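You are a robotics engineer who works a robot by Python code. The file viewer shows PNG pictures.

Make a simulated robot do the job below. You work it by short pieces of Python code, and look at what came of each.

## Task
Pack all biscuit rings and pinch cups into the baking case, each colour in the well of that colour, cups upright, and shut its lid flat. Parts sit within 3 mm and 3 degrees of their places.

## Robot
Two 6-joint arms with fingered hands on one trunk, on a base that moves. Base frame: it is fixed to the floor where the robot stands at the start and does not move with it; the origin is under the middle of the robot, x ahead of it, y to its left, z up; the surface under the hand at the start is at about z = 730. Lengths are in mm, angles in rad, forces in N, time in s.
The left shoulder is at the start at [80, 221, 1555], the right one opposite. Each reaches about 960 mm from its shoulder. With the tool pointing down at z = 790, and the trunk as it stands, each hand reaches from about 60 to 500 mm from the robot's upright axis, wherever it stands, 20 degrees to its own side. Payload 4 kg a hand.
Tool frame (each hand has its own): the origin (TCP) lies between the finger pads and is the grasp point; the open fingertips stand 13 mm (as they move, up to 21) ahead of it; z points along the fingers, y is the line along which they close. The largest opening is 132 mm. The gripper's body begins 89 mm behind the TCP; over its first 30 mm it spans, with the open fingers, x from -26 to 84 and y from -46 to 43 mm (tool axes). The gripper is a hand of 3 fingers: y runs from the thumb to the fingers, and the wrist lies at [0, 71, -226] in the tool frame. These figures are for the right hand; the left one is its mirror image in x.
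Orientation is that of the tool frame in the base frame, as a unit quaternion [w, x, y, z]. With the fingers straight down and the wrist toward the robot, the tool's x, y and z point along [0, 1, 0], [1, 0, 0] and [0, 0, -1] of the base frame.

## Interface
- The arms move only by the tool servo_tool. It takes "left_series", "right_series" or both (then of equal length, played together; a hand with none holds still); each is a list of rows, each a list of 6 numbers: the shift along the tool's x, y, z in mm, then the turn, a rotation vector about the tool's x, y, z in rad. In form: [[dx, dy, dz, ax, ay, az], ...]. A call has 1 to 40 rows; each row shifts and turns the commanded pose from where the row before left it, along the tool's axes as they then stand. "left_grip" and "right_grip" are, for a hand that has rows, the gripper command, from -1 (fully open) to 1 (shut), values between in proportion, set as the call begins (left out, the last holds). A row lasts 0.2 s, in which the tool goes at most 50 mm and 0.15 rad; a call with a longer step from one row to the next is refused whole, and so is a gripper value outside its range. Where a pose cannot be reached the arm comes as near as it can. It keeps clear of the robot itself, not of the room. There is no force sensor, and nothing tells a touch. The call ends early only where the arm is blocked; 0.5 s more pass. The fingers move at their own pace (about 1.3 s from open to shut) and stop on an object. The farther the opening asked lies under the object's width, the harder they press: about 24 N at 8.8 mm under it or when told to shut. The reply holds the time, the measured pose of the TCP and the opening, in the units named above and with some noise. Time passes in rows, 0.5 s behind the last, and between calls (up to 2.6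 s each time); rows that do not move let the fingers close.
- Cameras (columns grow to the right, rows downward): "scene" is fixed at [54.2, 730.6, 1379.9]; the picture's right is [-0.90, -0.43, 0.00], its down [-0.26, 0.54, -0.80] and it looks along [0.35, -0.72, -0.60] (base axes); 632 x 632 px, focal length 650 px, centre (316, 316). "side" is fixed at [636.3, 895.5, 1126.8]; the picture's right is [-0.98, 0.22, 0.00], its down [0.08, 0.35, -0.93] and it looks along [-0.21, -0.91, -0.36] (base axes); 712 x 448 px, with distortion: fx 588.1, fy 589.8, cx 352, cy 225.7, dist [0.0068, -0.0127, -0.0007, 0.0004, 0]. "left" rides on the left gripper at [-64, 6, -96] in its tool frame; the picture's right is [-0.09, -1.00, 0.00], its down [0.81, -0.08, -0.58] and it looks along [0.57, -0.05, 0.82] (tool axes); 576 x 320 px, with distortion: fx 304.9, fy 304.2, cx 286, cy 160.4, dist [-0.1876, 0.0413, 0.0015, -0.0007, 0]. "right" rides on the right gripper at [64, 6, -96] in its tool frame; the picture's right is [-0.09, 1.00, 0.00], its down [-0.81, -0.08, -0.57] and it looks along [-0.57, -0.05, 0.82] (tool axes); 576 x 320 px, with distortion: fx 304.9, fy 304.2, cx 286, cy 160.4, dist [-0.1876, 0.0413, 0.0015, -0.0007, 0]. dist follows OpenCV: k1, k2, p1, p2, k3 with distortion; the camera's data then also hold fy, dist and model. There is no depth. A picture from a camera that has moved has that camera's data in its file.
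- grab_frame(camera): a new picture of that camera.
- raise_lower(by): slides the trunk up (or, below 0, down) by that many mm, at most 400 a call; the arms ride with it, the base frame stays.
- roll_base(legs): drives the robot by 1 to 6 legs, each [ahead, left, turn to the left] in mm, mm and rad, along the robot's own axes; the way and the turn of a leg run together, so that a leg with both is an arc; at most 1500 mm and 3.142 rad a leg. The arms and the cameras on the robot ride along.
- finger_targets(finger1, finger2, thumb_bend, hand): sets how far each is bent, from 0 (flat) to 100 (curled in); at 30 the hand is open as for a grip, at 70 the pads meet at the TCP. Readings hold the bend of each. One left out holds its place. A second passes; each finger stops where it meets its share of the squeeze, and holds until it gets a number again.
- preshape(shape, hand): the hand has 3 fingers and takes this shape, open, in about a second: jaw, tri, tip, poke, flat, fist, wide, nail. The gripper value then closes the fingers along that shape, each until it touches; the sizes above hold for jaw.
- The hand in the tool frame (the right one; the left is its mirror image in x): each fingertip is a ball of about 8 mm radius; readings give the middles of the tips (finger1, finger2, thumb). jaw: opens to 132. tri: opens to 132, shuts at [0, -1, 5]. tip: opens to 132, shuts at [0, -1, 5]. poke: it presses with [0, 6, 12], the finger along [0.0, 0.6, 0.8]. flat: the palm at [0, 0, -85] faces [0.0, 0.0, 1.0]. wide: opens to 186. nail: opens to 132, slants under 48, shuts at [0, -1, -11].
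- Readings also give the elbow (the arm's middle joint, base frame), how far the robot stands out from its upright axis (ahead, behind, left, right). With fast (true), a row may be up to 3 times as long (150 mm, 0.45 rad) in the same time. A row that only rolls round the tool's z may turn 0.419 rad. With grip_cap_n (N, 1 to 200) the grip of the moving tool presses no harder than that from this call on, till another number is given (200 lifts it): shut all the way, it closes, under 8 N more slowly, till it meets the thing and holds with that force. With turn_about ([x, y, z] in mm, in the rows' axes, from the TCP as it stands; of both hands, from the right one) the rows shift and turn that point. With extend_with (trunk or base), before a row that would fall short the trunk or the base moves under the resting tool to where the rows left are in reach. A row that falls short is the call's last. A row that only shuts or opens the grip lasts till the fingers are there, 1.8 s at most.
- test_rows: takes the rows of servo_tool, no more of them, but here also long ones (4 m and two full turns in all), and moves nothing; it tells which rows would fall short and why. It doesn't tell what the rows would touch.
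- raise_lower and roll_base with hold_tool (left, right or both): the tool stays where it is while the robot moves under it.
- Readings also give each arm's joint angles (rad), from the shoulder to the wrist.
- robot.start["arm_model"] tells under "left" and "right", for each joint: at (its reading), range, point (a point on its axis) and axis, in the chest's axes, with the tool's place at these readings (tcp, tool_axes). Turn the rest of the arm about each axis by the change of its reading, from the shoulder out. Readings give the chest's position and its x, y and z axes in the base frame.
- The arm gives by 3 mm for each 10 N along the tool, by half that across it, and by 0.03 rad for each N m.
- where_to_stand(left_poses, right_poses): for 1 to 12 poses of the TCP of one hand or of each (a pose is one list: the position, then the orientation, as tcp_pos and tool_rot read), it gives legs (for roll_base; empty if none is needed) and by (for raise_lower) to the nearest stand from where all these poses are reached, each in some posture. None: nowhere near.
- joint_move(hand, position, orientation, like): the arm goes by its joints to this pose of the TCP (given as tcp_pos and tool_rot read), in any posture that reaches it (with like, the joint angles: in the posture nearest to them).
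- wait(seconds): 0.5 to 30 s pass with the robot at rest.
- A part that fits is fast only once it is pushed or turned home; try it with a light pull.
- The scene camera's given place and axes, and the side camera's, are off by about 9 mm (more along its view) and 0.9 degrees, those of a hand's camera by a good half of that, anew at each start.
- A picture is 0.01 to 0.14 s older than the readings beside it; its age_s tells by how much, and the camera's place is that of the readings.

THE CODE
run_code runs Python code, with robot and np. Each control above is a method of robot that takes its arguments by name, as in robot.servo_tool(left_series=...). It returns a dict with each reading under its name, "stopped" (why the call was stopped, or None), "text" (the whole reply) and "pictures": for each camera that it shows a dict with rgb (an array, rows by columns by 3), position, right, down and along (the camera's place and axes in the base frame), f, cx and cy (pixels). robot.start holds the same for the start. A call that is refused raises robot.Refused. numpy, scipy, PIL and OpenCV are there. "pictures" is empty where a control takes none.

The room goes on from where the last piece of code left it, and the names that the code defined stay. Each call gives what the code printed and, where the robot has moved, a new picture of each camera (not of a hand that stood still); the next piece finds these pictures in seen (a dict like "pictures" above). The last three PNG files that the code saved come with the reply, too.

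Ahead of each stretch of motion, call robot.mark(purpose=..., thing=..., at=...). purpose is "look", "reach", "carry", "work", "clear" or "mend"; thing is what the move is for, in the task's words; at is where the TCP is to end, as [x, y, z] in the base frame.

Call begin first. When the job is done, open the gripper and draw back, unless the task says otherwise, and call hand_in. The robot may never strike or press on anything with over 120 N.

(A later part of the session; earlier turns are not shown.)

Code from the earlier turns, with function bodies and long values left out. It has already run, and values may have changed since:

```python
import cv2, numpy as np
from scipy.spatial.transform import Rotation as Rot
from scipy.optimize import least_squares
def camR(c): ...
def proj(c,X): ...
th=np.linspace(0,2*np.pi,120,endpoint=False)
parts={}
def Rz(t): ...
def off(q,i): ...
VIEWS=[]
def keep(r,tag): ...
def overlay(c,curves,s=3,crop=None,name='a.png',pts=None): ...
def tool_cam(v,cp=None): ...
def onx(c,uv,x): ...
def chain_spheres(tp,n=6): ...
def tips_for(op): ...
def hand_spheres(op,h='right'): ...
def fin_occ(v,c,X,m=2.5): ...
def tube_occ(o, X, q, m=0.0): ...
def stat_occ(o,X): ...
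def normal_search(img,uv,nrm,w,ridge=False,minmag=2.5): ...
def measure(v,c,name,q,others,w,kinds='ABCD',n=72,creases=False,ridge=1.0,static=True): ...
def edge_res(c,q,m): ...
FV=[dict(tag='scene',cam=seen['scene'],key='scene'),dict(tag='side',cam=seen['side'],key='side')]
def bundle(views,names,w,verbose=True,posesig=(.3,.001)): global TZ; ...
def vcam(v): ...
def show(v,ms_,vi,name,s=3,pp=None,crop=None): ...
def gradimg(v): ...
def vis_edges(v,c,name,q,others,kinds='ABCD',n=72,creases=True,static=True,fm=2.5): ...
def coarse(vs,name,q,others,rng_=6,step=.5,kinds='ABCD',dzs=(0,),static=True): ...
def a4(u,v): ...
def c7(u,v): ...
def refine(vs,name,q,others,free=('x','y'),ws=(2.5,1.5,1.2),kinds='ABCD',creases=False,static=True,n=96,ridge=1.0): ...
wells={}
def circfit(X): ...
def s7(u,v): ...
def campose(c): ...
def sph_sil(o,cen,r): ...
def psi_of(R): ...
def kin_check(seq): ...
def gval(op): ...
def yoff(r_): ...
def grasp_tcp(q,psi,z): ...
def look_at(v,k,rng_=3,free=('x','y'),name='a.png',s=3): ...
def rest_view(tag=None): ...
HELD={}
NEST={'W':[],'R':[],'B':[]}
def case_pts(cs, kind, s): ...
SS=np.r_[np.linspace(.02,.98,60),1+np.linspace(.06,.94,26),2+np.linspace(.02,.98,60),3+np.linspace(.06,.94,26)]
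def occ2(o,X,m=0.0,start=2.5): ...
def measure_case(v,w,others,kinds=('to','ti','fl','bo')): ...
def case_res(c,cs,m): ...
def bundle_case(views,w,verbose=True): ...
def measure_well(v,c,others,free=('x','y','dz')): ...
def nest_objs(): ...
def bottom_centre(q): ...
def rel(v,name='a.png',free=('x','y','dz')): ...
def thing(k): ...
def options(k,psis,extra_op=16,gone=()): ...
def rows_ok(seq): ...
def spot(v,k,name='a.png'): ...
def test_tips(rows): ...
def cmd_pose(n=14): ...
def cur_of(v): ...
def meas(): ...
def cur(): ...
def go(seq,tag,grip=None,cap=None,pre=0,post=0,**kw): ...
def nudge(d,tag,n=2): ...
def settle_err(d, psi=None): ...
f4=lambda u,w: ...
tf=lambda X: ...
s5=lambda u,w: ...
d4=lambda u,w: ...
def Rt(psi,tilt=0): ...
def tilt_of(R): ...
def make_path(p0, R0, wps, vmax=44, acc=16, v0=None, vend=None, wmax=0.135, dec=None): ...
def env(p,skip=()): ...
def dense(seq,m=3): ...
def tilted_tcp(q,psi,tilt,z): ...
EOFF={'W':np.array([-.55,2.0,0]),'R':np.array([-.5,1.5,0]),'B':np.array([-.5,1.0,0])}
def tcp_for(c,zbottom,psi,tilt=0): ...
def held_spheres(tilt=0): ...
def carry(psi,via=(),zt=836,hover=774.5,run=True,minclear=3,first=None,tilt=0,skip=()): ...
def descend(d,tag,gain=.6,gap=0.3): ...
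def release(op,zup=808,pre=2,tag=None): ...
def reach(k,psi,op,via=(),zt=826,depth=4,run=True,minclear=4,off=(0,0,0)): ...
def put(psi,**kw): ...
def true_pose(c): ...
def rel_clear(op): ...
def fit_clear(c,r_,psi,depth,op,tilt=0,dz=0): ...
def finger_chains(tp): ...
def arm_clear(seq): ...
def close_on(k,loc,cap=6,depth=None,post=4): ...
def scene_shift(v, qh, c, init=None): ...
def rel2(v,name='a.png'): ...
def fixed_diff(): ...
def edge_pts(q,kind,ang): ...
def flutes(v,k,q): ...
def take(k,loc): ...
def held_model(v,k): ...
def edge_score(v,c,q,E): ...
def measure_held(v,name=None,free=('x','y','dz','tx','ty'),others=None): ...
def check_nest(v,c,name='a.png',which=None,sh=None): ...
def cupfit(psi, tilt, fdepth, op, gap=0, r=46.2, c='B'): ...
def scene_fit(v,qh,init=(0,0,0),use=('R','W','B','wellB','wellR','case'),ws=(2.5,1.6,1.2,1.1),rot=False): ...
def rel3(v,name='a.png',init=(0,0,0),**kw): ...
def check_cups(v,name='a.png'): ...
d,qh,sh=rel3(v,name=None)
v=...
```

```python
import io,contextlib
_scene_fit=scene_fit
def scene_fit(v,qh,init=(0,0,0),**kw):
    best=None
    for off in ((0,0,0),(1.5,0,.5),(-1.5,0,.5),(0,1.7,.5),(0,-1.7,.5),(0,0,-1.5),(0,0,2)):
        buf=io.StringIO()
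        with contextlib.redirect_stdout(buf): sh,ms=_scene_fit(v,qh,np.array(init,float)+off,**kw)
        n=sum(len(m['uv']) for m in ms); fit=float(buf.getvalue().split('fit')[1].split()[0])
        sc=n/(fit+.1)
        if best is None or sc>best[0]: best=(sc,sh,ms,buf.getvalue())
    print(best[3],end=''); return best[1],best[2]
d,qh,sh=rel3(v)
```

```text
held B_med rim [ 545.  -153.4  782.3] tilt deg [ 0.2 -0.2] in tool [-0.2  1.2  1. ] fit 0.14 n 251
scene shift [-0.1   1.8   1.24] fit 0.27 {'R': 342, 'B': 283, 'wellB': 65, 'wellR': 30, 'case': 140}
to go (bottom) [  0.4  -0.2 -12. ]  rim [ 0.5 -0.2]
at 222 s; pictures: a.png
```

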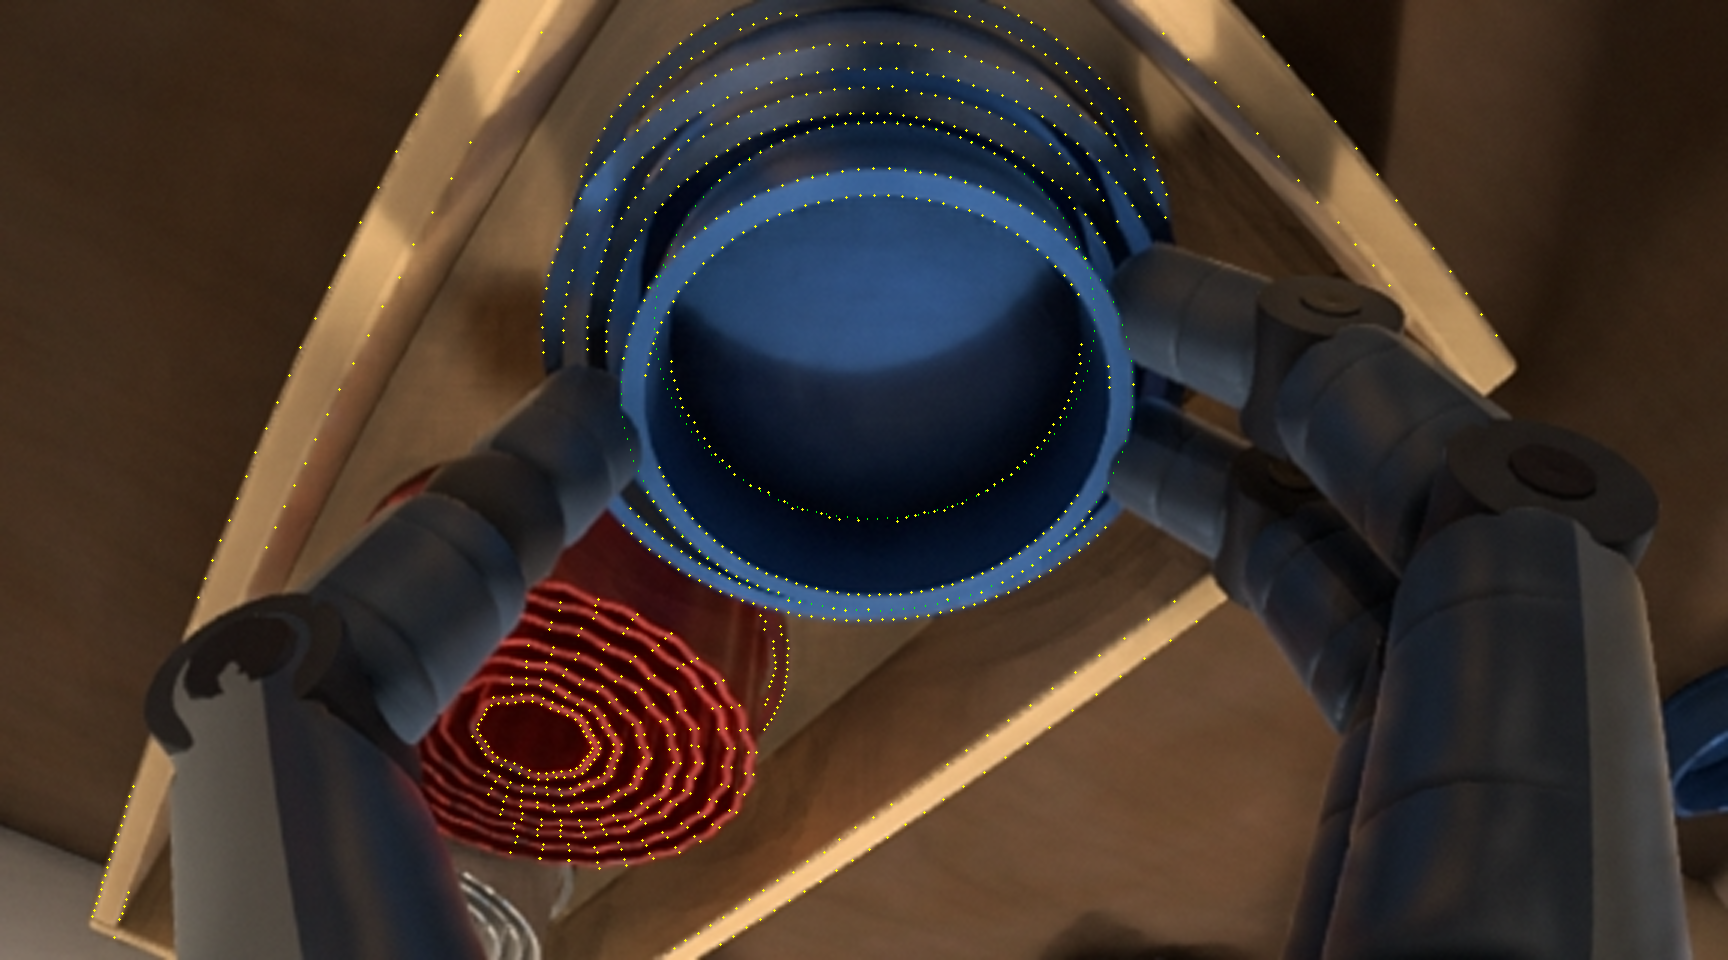

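```python
v=release(72,zup=806)
NEST['B'][-1]['zi']=NEST['B'][-1]['zb']+4.2
check_cups(v)
options('B_small',[125,130,135,140,145,150,160])
```

```text
[left B_med] rows 5 cmd [ 547.6 -155.6  806. ] cam-cmd [-1.  1.  1.] read-cmd [-1.   1.2  1.3] rot [-1.3  1.2 -1.8] open 73.7 base [39.4, 11.8, 0.241] chest 1344.7 t 224.2
scene shift [-1.82  1.25  1.34] fit 0.28 {'W': 54, 'R': 283, 'B': 547, 'wellB': 13, 'wellR': 30, 'case': 86}
B_big off [ 1.   -0.08] z 769.01 fit 0.13 tilt [-0.2 -0.1] | if flush: off [ 1.   -0.08] r 46.45 0.13
B_far off [ 0.17 -0.88] z 769.12 fit 0.13 tilt [-0.2 -0. ] | if flush: off [ 0.2  -0.84] r 39.93 0.13
B_med off [ 0.34 -1.69] z 769.08 fit 0.11 tilt [-0.2 -0.1] | if flush: off [ 0.36 -1.67] r 33.47 0.11
B_small 125 joint margin -0.03, max joint step 0.07, min elbow bend 1.49 [('table', (-0.2, 0)), ('lid', (13.5, 0)), ('redtool', (18.5, 0)), ('block', (33.7, 0))]
B_small 130 joint margin 0.02, max joint step 0.07, min elbow bend 1.51 [('table', (-0.2, 0)), ('lid', (10.2, 0)), ('redtool', (20.6, 0)), ('block', (28.8, 0))]
B_small 135 joint margin 0.07, max joint step 0.07, min elbow bend 1.53 [('table', (-0.2, 0)), ('lid', (7.0, 0)), ('redtool', (23.0, 0)), ('block', (24.0, 0))]
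B_small 140 joint margin 0.12, max joint step 0.07, min elbow bend 1.55 [('table', (-0.2, 0)), ('lid', (4.2, 0)), ('block', (19.5, 0)), ('redtool', (25.5, 0))]
B_small 145 joint margin 0.17, max joint step 0.07, min elbow bend 1.57 [('table', (-0.2, 0)), ('lid', (1.6, 0)), ('block', (15.2, 0)), ('redtool', (25.5, 0))]
B_small 150 joint margin 0.22, max joint step 0.07, min elbow bend 1.59 [('lid', (-0.7, 0)), ('table', (-0.2, 0)), ('block', (11.1, 0)), ('redtool', (25.5, 0))]
B_small 160 joint margin 0.33, max joint step 0.07, min elbow bend 1.63 [('lid', (-4.2, 0)), ('table', (-0.2, 0)), ('block', (3.9, 0)), ('redtool', (21.8, 1))]
at 224 s; pictures: scene, right, side, a.png
```

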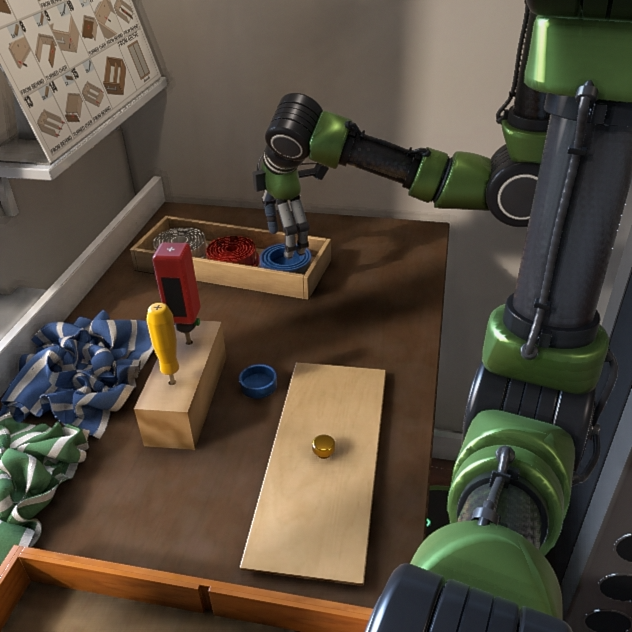

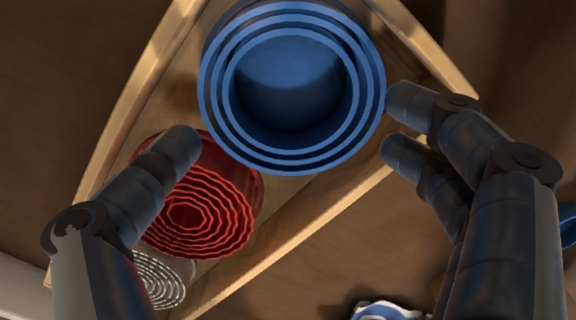

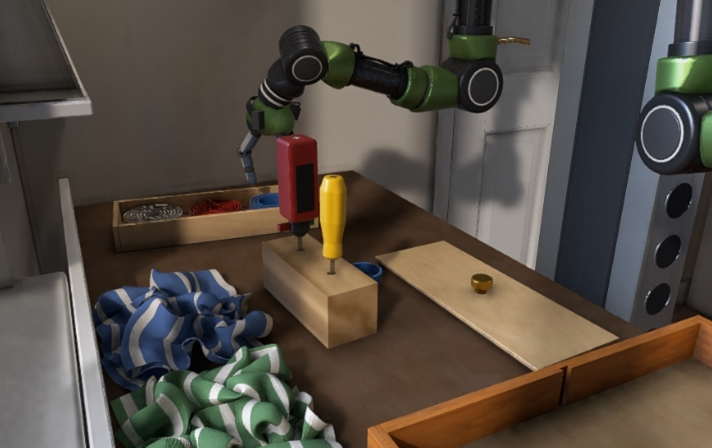

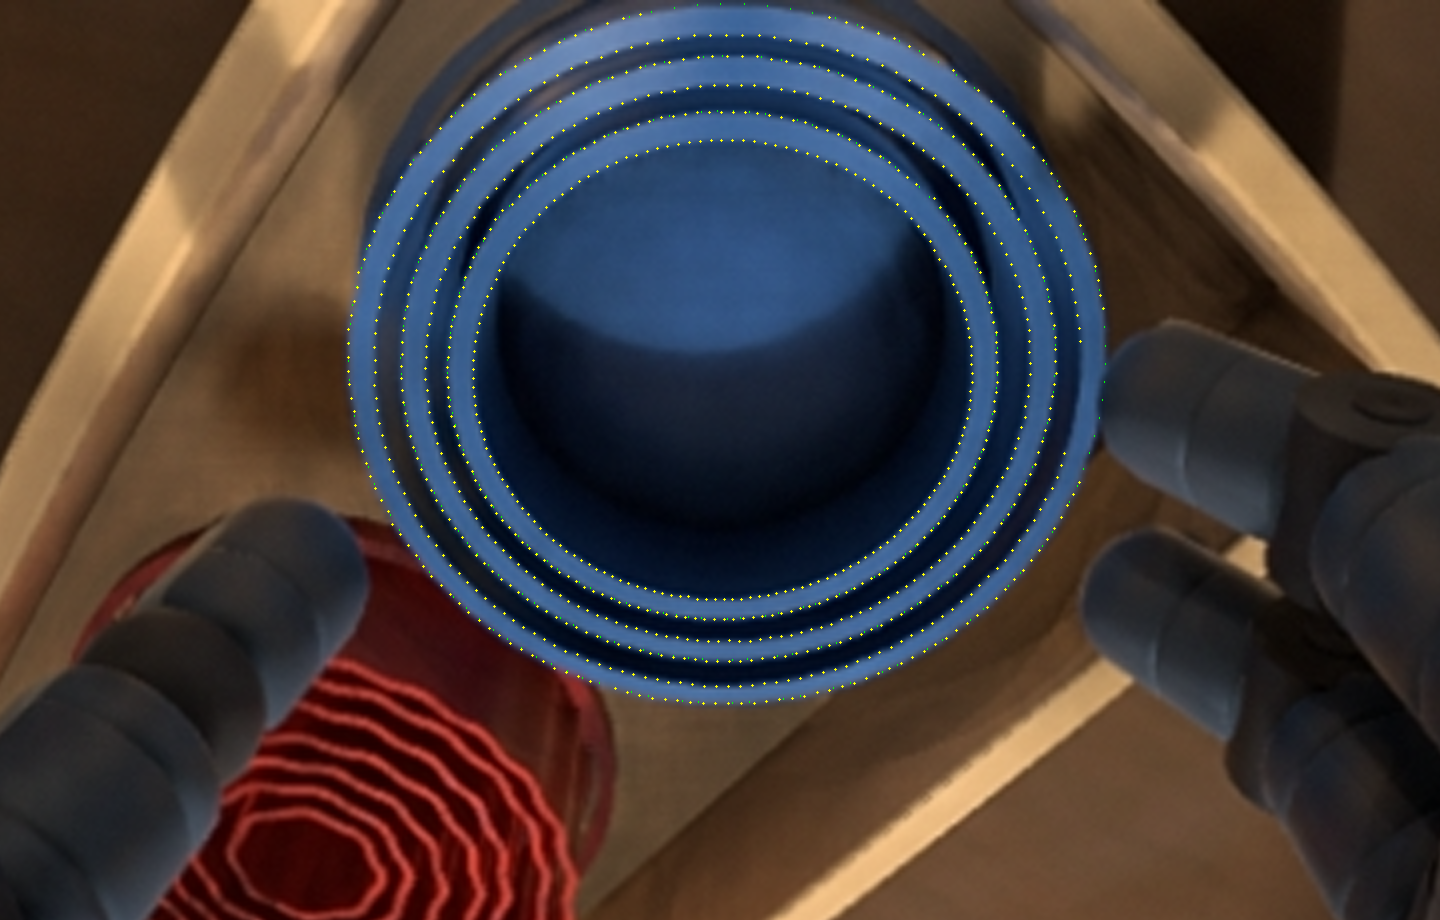

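```python
LID=dict(c=np.array([296.,220.2]),ang=np.radians(106.5),L=172.5,W=67.5,t=0.,top=743.5,floor=0,zb=730.)
cand=[]
for i,vv in enumerate(VIEWS):
    if vv.get('key')!='right' or 'right_tcp_pos' not in vv['r']: continue
    c=vcam(vv);X=case_pts(LID,'to',SS);qq=(X-c['position'])@camR(c).T
    ok=(qq[:,2]>20)&(np.hypot(qq[:,0],qq[:,1])<1.2*qq[:,2]);uv=proj(c,X);ok&=(uv[:,0]>3)&(uv[:,0]<572)&(uv[:,1]>3)&(uv[:,1]<316)&~fin_occ(vv,c,X)
    if ok.mean()>.08: cand.append(i);print(i,vv['tag'],round(ok.mean(),2),int(qq[ok,2].mean()))
print(len(SS), [ (k,type(x)) for k,x in FV.items()] if isinstance(FV,dict) else len(FV))
```

```text
55 at R_med 0.15 119
56 grip R_med 0.15 120
82 at B_big 0.18 194
83 grip B_big 0.18 195
172 2
at 224 s; pictures: none, as the robot has not moved
```

```python
S2=np.concatenate([i+np.linspace(.03,.97,60 if i%2==0 else 30) for i in range(4)])
def meas_lid(v,lid,w,kinds=('to',),minmag=5,fingers=True):
    c=vcam(v);o=c['position'];img=v['cam']['rgb'].astype(np.float32);H,W=img.shape[:2];out=[]
    for kind in kinds:
        X=lid_pts(lid,kind,S2);qq=(X-o)@camR(c).T;ok=(qq[:,2]>20)&(np.hypot(qq[:,0],qq[:,1])<1.15*qq[:,2])
        uv=proj(c,X);ok&=(uv[:,0]>3)&(uv[:,0]<W-4)&(uv[:,1]>3)&(uv[:,1]<H-4)
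        if v['key']=='right': ok&=~fin_occ(v,c,X)
        if not ok.any(): continue
        tg=proj(c,lid_pts(lid,kind,S2+.002))-uv;tg/=np.linalg.norm(tg,axis=1)[:,None];nrm=np.c_[tg[:,1],-tg[:,0]]
        off,good,mag=normal_search(img,uv[ok],nrm[ok],w,minmag=minmag)
        if good.any(): out.append(dict(kind=kind,s=S2[ok][good],uv=(uv[ok]+nrm[ok]*off[:,None])[good],n=nrm[ok][good],c=c))
    return out
def lid_frame(l):
    return Rot.from_rotvec([l.get('rx',0),l.get('ry',0),0]).as_matrix()@Rot.from_rotvec([0,0,l['ang']]).as_matrix()
def lid_pts(l,kind,s):
    L,W=l['L'],l['W'];dz={'to':0,'lo':-l.get('th',6.5)}[kind]
    cor=np.array([[L,W],[-L,W],[-L,-W],[L,-W],[L,W]]);i=np.floor(s).astype(int);f=(s-i)[:,None]
    q=np.c_[cor[i]*(1-f)+cor[i+1]*f,np.full(len(s),dz)]
    return q@lid_frame(l).T+[l['x'],l['y'],l['z']]
def fit_lid(vs,lid,free,ws=(6,3,2,1.5),wts=None,kinds=('to',),minmag=5,prior=None):
    lid=dict(lid)
    for w in ws:
        ms=[]
        for j,v in enumerate(vs):
            for m in meas_lid(v,lid,w if v['key']=='right' else min(w,2.5),kinds,minmag): m['w']=1 if wts is None else wts[j];m['vi']=j;ms.append(m)
        mk=lambda x:dict(lid,**dict(zip(free,x)))
        def f(x):
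            l=mk(x);r=[m['w']*((proj(m['c'],lid_pts(l,m['kind'],m['s']))-m['uv'])*m['n']).sum(1) for m in ms]
            if prior: r.append(np.array([(l[k]-a_)/s_ for k,(a_,s_) in prior.items()]))
            return np.concatenate(r)
        s=least_squares(f,[lid.get(k,0.) for k in free],loss='cauchy',f_scale=.5,x_scale=[.01 if k in('ang','rx','ry') else 1 for k in free]);lid=mk(s.x)
    return lid,ms,float(np.median(np.abs(s.fun)))
def show_lid(l): return {k:round(float(np.degrees(x) if k in('ang','rx','ry') else x),2) for k,x in l.items()}
LID=dict(x=296.,y=220.2,z=743.5,ang=np.radians(106.5),L=172.5,W=67.5,th=6.5)
sc=robot.grab_frame(camera='scene')['pictures']['scene']; sd=robot.grab_frame(camera='side')['pictures']['side']
vs=[dict(tag='sc',cam=sc,key='scene'),dict(tag='sd',cam=sd,key='side'),VIEWS[55],VIEWS[82]]
l,ms,e=fit_lid(vs,LID,('x','y','z','ang','L','W'))
print(show_lid(l),e)
for j,(nm,s_,crop) in enumerate((('a.png',4,(220,345,410,600)),('b.png',5,(360,225,630,385)),(None,0,0),('c.png',3,None))):
    if nm: overlay(vcam(vs[j]),[lid_pts(l,'to',S2)],s=s_,crop=crop,name=nm,pts=np.vstack([m['uv'] for m in ms if m['vi']==j]))
```

```text
{'x': 295.74, 'y': 219.85, 'z': 741.64, 'ang': 106.49, 'L': 173.11, 'W': 67.43, 'th': 6.5} 0.2785877042374256
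at 224 s; pictures: a.png, b.png, c.png
```

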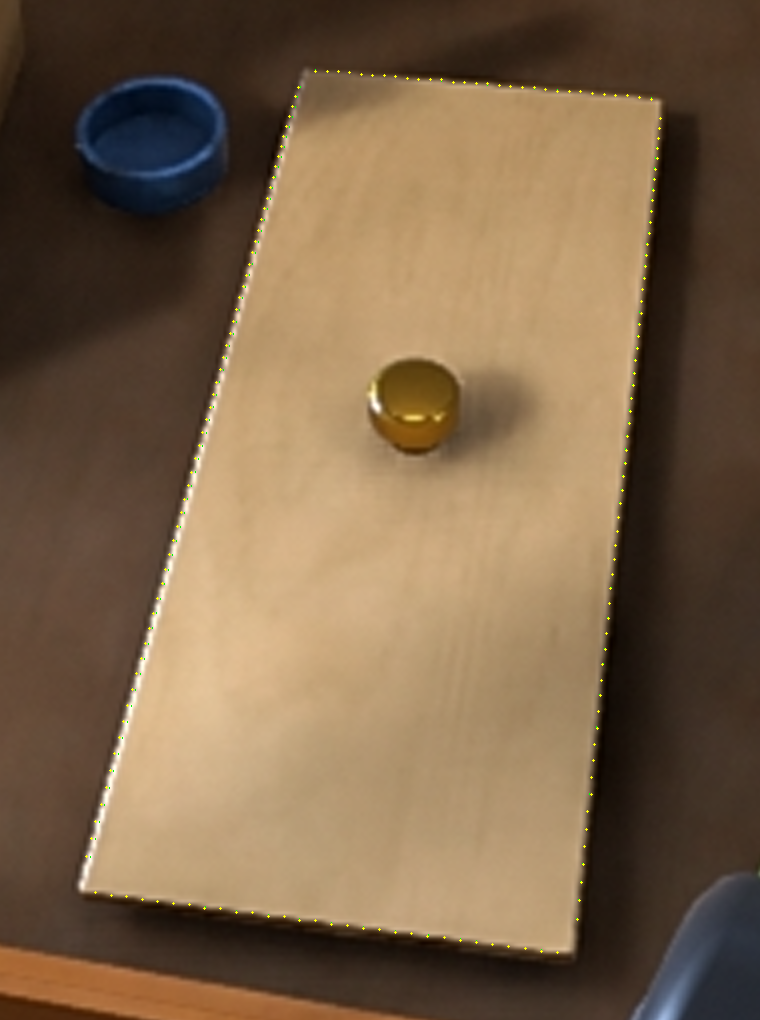

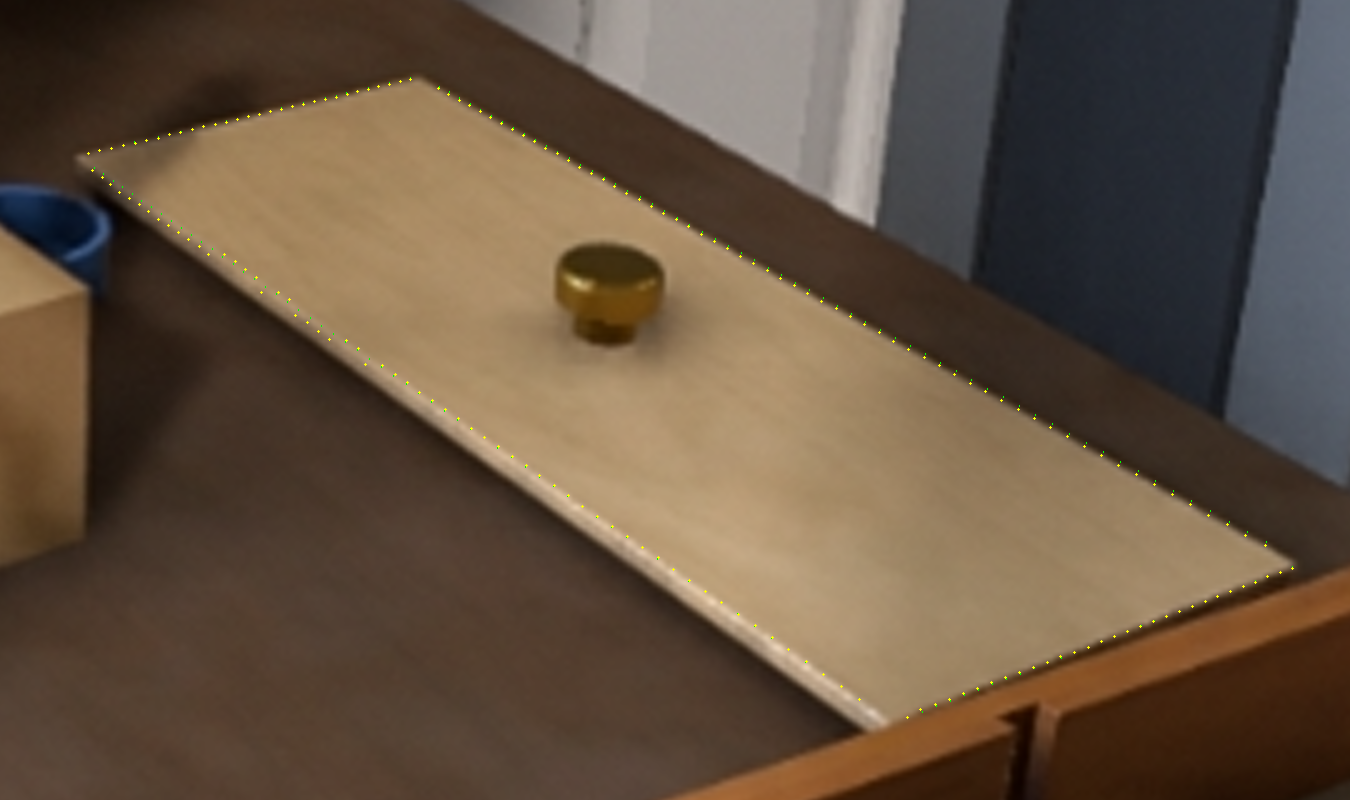

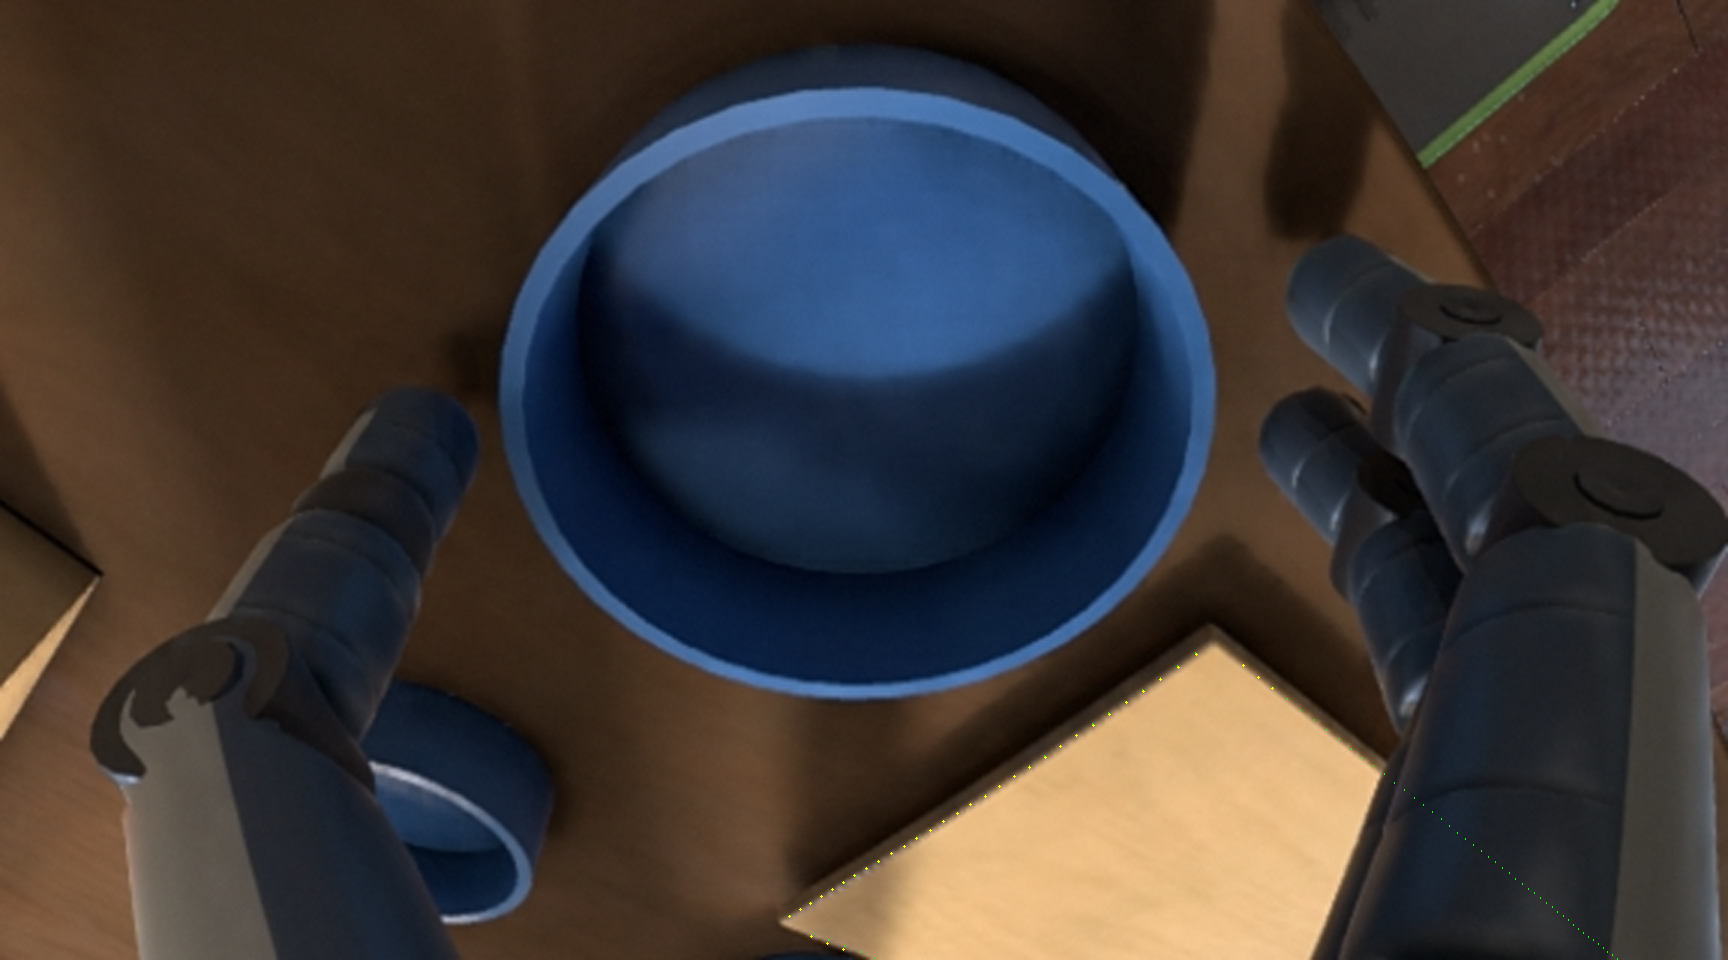

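```python
LID=dict(l,th=5.)
q=parts['B_small']
for vv in (VIEWS[45],vs[0],VIEWS[46]):
    q1=coarse([vv],'B_small',q,{},3,step=.4,kinds='AB',dzs=(0,))
    q1,m_,e=refine([vv],'B_small',q1,{},free=('x','y'),ws=(1.5,1.2),kinds='ABC',creases=True,n=120)
    print(vv['tag'],round(q1['x'],1),round(q1['y'],1),round(e,2))
for ps in (134,137,140):
    for via in ([],[(470,20,815,146,100)]):
        try:
            seq=reach('B_small',ps,67,zt=812,depth=-0.9,via=via,run=False); print('    ',ps,arm_clear(seq))
        except Exception as ex: print('    ',ps,'ERR',ex)
```

```text
at R_tiny 441.8 131.2 0.26
sc 442.9 131.6 0.22
grip R_tiny 442.0 131.4 0.17
13 joint margin 0.10, max joint step 0.12, min elbow bend 1.54 [('table', (4.7, 36)), ('lid', (9.5, 36)), ('case', (14.9, 4)), ('redtool', (17.9, 24))]
     134 [('redtool', 66, 12), ('yellow', 66, 12), ('block', 141, 12)]
13 joint margin 0.11, max joint step 0.13, min elbow bend 1.54 [('table', (4.7, 36)), ('lid', (9.5, 36)), ('case', (15.4, 4)), ('redtool', (20.8, 25))]
     134 [('redtool', 66, 12), ('yellow', 66, 12), ('block', 141, 12)]
13 joint margin 0.13, max joint step 0.12, min elbow bend 1.56 [('table', (4.7, 36)), ('lid', (7.9, 36)), ('case', (14.9, 4)), ('redtool', (18.8, 24))]
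     137 [('redtool', 68, 12), ('yellow', 69, 12), ('block', 143, 12)]
13 joint margin 0.14, max joint step 0.13, min elbow bend 1.56 [('table', (4.7, 36)), ('lid', (7.9, 36)), ('case', (15.4, 4)), ('redtool', (21.9, 25))]
     137 [('redtool', 68, 12), ('yellow', 69, 12), ('block', 143, 12)]
13 joint margin 0.16, max joint step 0.12, min elbow bend 1.57 [('table', (4.7, 36)), ('lid', (6.4, 36)), ('case', (14.9, 4)), ('block', (19.8, 35))]
     140 [('redtool', 70, 12), ('yellow', 72, 12), ('block', 144, 12)]
13 joint margin 0.16, max joint step 0.13, min elbow bend 1.57 [('table', (4.7, 36)), ('lid', (6.4, 36)), ('case', (15.4, 4)), ('block', (19.8, 35))]
     140 [('redtool', 70, 12), ('yellow', 72, 12), ('block', 144, 12)]
at 224 s; pictures: scene, side
```

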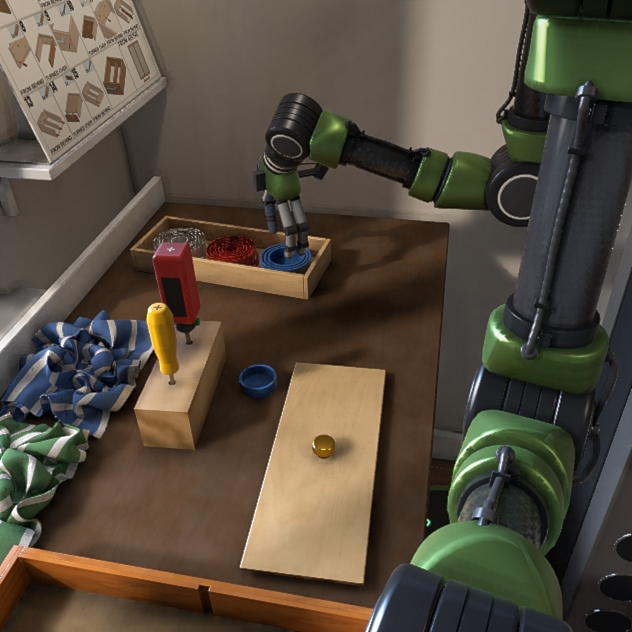

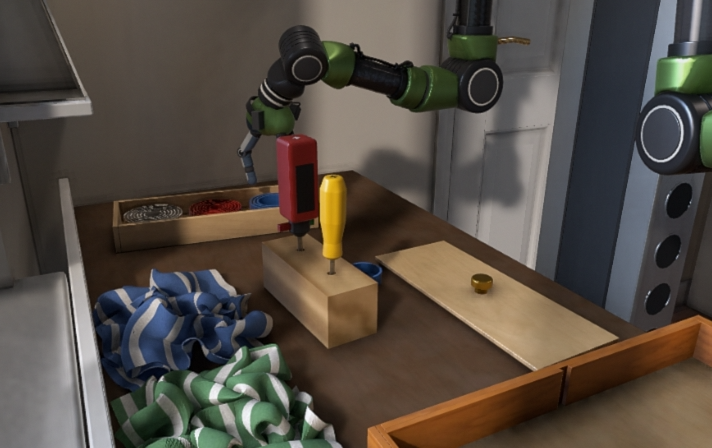

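```python
parts['B_small'].update(x=442.5,y=131.2)
v=reach('B_small',137,68,zt=812,depth=-0.9,via=[(458,25,815,144,100)])
q,loc,e=spot(v,'B_small')
print(q)
```

```text
13 joint margin 0.13, max joint step 0.13, min elbow bend 1.56 [('table', (4.7, 36)), ('lid', (7.1, 36)), ('case', (15.4, 4)), ('block', (23.0, 35))]
[at B_small] rows 12 cmd [443.  131.1 749.9] cam-cmd [-1.4 -1.1  1.9] read-cmd [-2.   0.1 -0.3] rot [-4.1 -0.8 -2.6] open 69.2 base [39.4, 11.8, 0.243] chest 1345.4 t 226.9
B_small seen shift [-0.3 -0.8  1.1] fit 0.16 n 149 rim centre in tool [-0.6 -0.1  1.7]
{'x': np.float64(442.161258312562), 'y': np.float64(130.41412279528865), 'z': np.float64(750.1159866816043), 'r': 26.95, 't': 3.1, 'zb': np.float64(731.1159866816043), 'zi': np.float64(735.3159866816044), 'bt': 4.2}
at 227 s; pictures: scene, right, side, a.png
```

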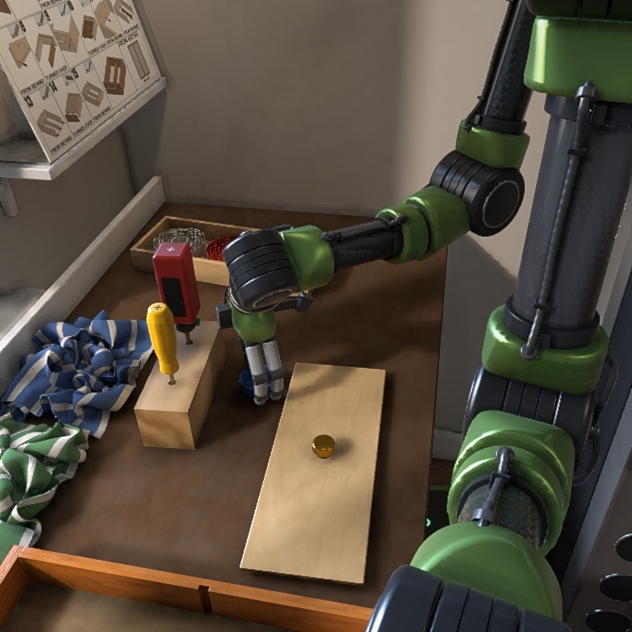

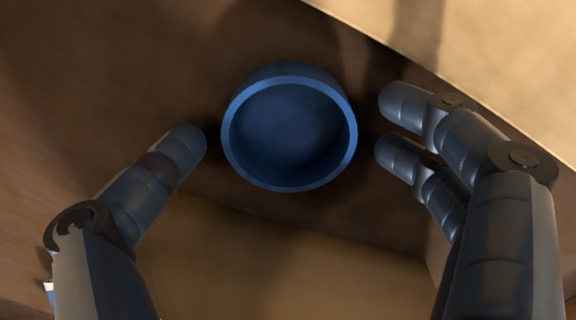

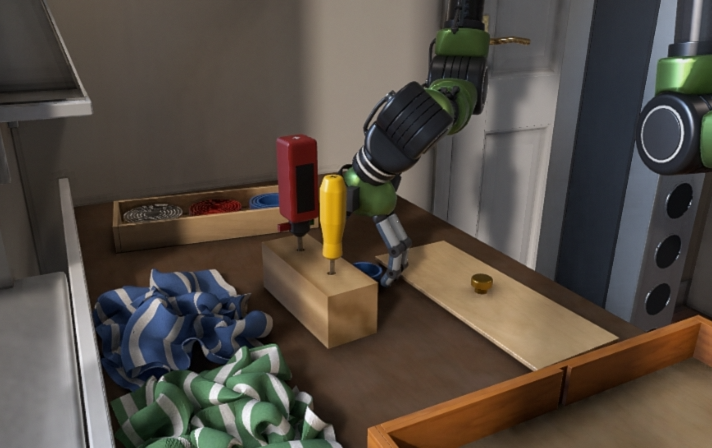

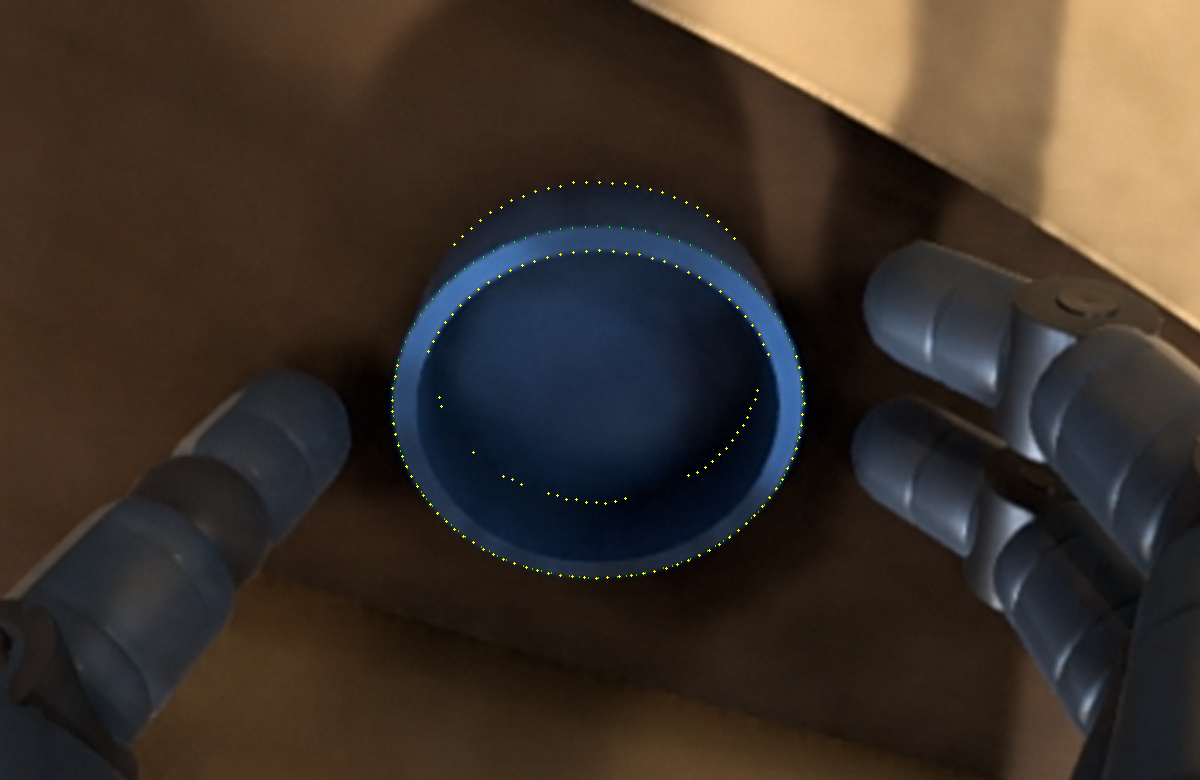

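```python
v=close_on('B_small',loc,cap=4,depth=-0.7,post=5)
HELD['up']=12.5
x,y,z=cur()[0]
r_=carry(142,first=[(x-1,y-1,812,137,30)],via=[(460,20,824,144,100)],zt=826,hover=774.5,run=False)
print(arm_clear(r_))
```

```text
[grip B_small] rows 6 cmd [444.  131.  749.1] cam-cmd [-2.8 -0.1  0.4] read-cmd [-2.5  1.4  0.9] rot [-2.8 -0.8 -1. ] open 48.2 base [39.5, 11.8, 0.241] chest 1345.4 t 228.5
held B_small rim [439.9 131.8 749.5] tilt deg [ 0.5 -0.4] in tool [0.2 1.6 0. ] fit 0.14 n 240
 tips [[12.5, 31.3, 5.4], [-11.8, 32.6, 4.4], [0.7, -32.9, 4.1]]
14 joint margin 0.13, max joint step 0.14, min elbow bend 1.55 [('case', (22.8, 33)), ('redtool', (23.6, 1)), ('lid', (29.6, 0)), ('block', (31.7, 0))]
[('redtool', 68, 0), ('yellow', 68, 0), ('block', 142, 0)]
at 229 s; pictures: scene, right, side
```

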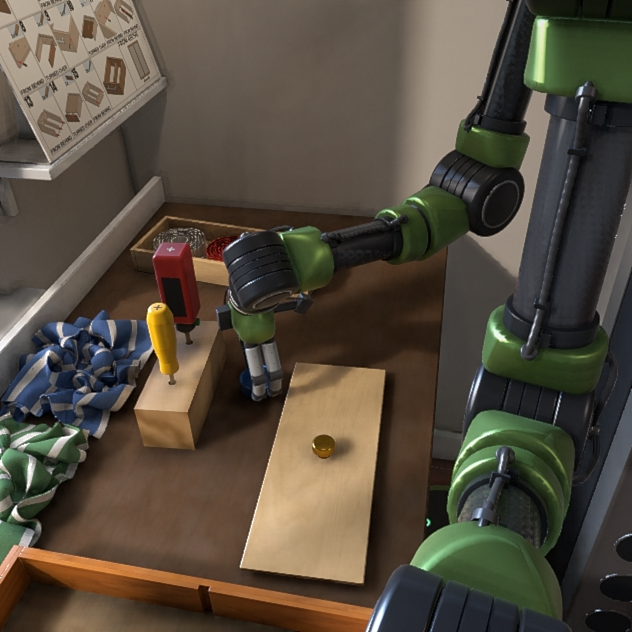

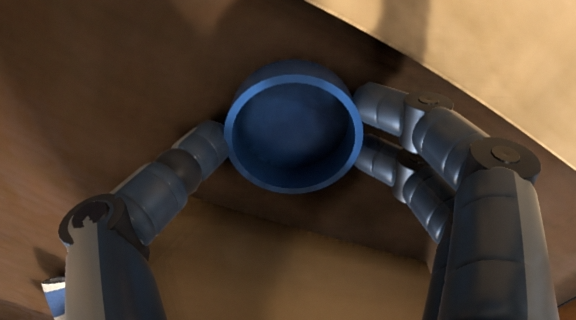

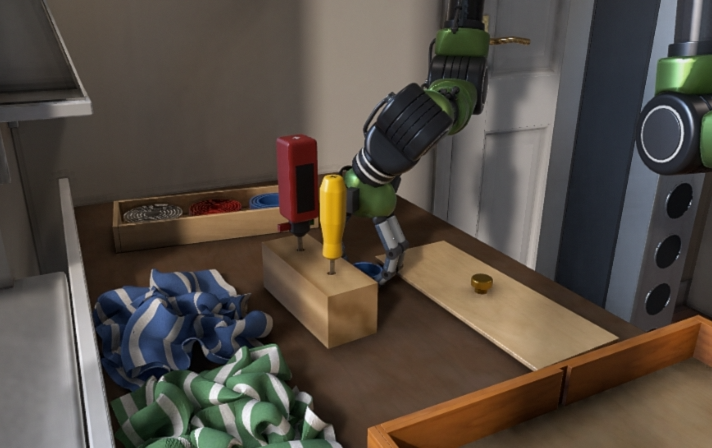

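```python
EOFF['B']=np.array([0.,0.,0.])
v=carry(142,first=[(x-1,y-1,812,137,30)],via=[(460,20,824,144,100)],zt=826,hover=773.5)
d,qh,sh=rel3(v)
```

```text
14 joint margin 0.13, max joint step 0.14, min elbow bend 1.55 [('case', (22.1, 33)), ('redtool', (23.6, 1)), ('lid', (29.7, 0)), ('block', (31.7, 0))]
[hover B_small] rows 13 cmd [ 547.  -156.2  792.5] cam-cmd [-0.5 -2.  -2.2] read-cmd [-0.6  0.  -0.8] rot [-2.2 -0.1  1.5] open 48.0 base [39.5, 11.8, 0.241] chest 1344.9 t 231.7
held B_small rim [ 545.2 -157.4  790.2] tilt deg [ 1.2 -1.2] in tool [0.2 1.5 0.1] fit 0.13 n 244
scene shift [-0.03 -0.49 -0.25] fit 0.31 {'R': 280, 'B': 175, 'wellB': 63, 'wellR': 52, 'case': 170}
to go (bottom) [ -0.    1.2 -21.4]  rim [0.4 1.5]
at 232 s; pictures: scene, right, side, a.png
```

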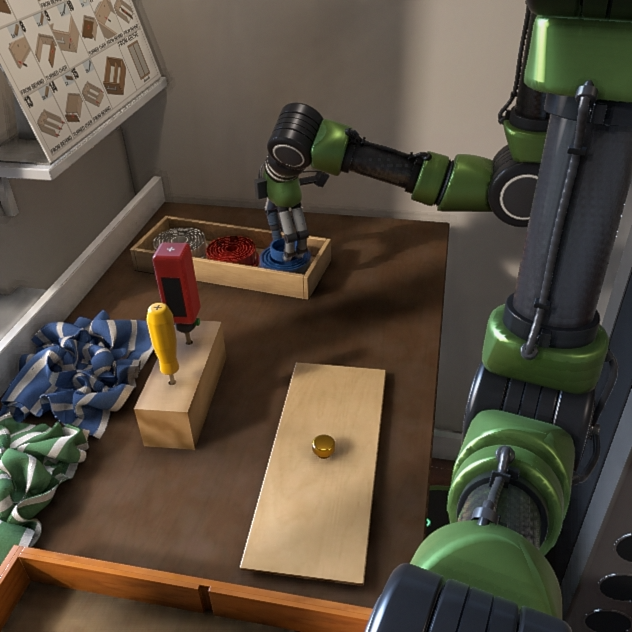

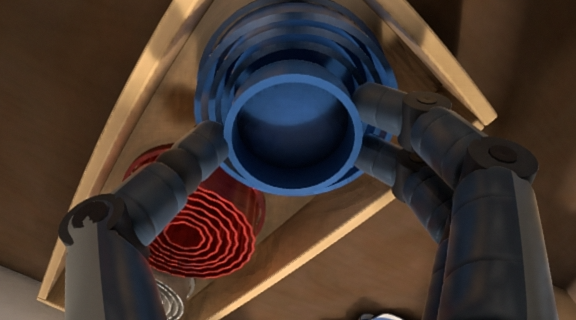

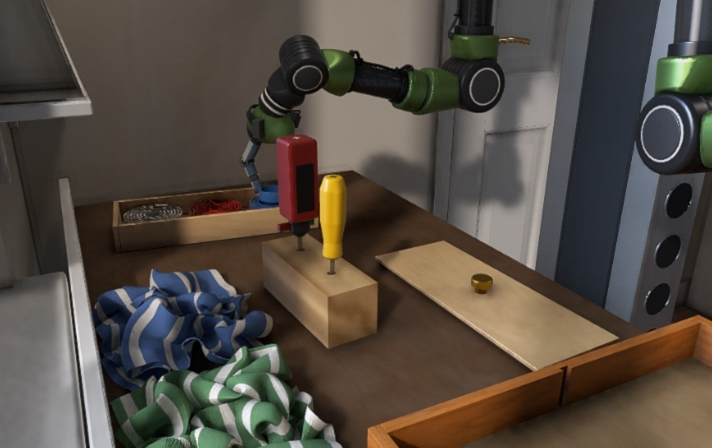

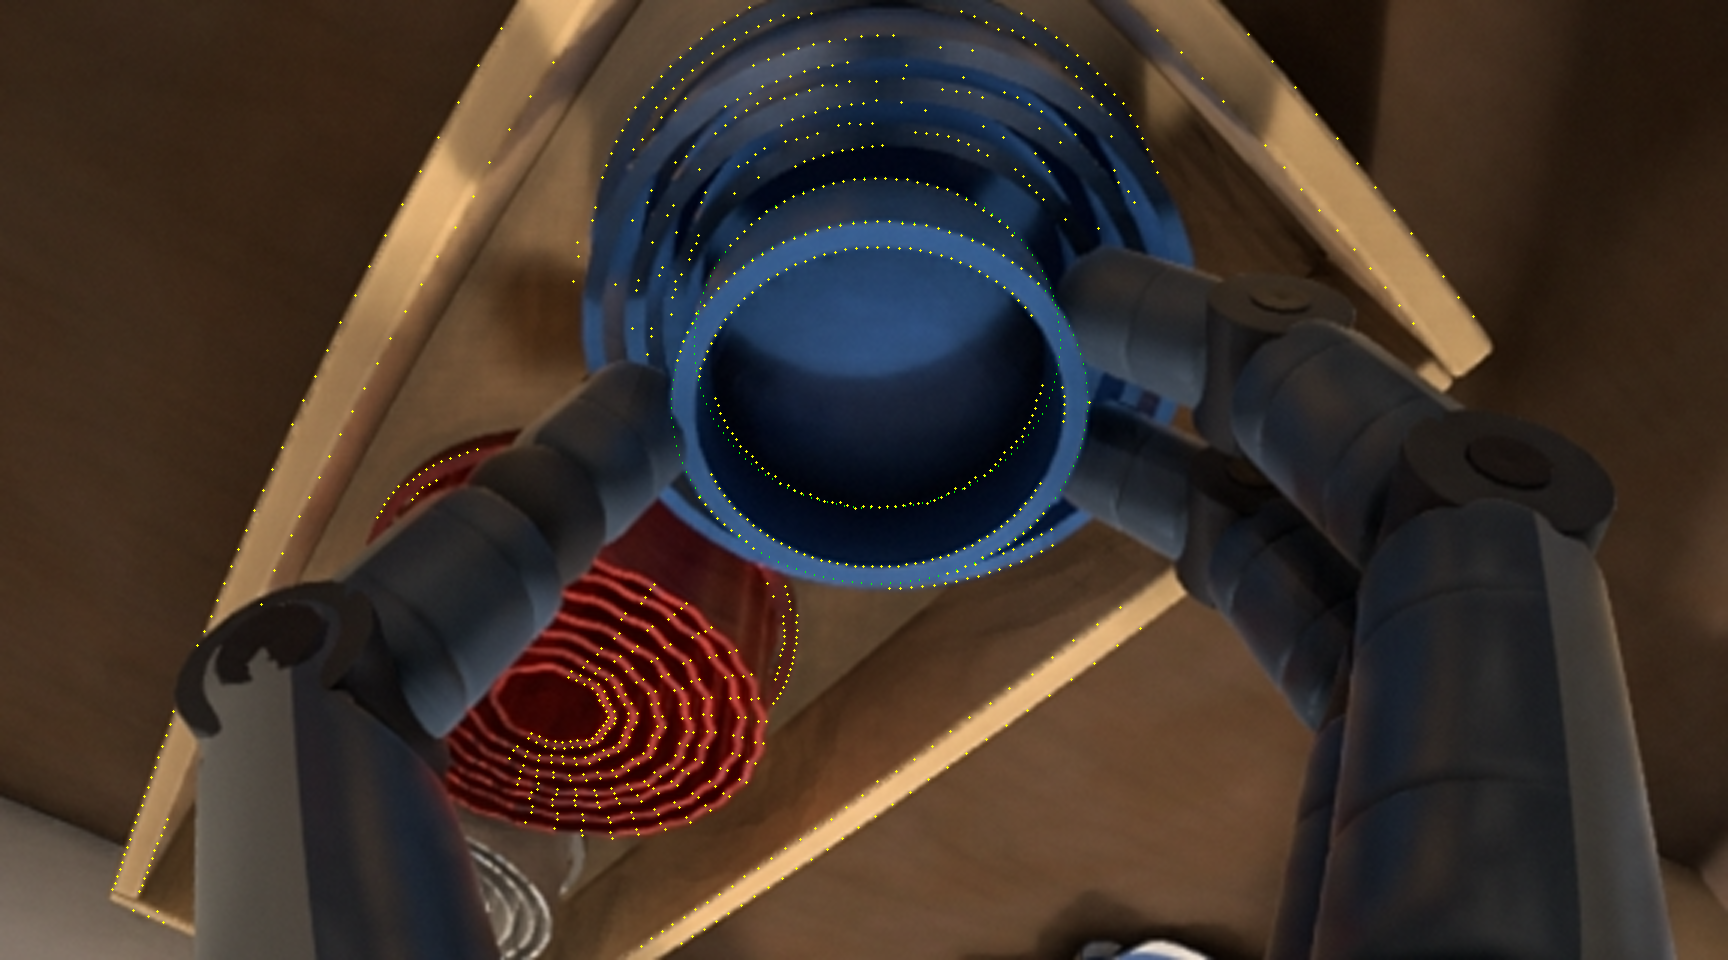

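```python
def refit_cups(v,qh,name=None,rng=3):
    sh,ms=scene_fit(v,qh,use=('R','W','case','wellR','wellB'))
    w=wells['B'];pts=[];cv_=[];res=[]
    oth={} if qh is None else {'held':qh}
    for q in NEST['B']:
        q0=dict(q,x=q['x']+sh[0],y=q['y']+sh[1],z=q['z']+sh[2],tx=0.,ty=0.)
        q1=coarse([v],'n',q0,oth,rng,step=.3,kinds='AB',dzs=(0,),static=False)
        q1,m_,e=refine([v],'n',q1,oth,free=('x','y'),ws=(1.3,1.1,1.0),kinds='AB',creases=True,n=160,static=False)
        o=np.array([q1['x']-sh[0]-w['x'],q1['y']-sh[1]-w['y']]);res.append(o)
        print('  ',q['name'],'off',o.round(2),'fit',round(e,2),'n',sum(len(m['uv']) for m in m_))
        pts+=[m['uv'] for m in m_];cv_.append(edge_pts(q1,'A',th))
    if name: overlay(vcam(v),cv_,s=5,crop=(160,0,430,220),name=name,pts=np.vstack(pts))
    return res,sh
res,sh=refit_cups(v,qh,'a.png')
vp=[vv for vv in VIEWS if vv['tag']=='left B_med'][-1]
refit_cups(vp,None,'b.png')
ims=[vv['scene']['rgb'] if vv.get('scene') else None for vv in (vp,v)]
print([None if i is None else i.shape for i in ims])
```

```text
scene shift [-0.05 -0.53 -0.24] fit 0.27 {'R': 279, 'wellB': 63, 'wellR': 53, 'case': 169}
   B_big off [-0.81  1.06] fit 0.21 n 192
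   B_far off [-1.66  0.27] fit 0.18 n 135
   B_med off [-1.49 -0.56] fit 0.16 n 116
scene shift [ 0.02 -0.05  1.35] fit 0.29 {'W': 62, 'R': 380, 'wellB': 43, 'wellR': 38, 'case': 144}
   B_big off [-0.84  1.22] fit 0.13 n 288
   B_far off [-1.69  0.4 ] fit 0.13 n 320
   B_med off [-1.5  -0.39] fit 0.11 n 319
[None, None]
at 232 s; pictures: a.png, b.png
```

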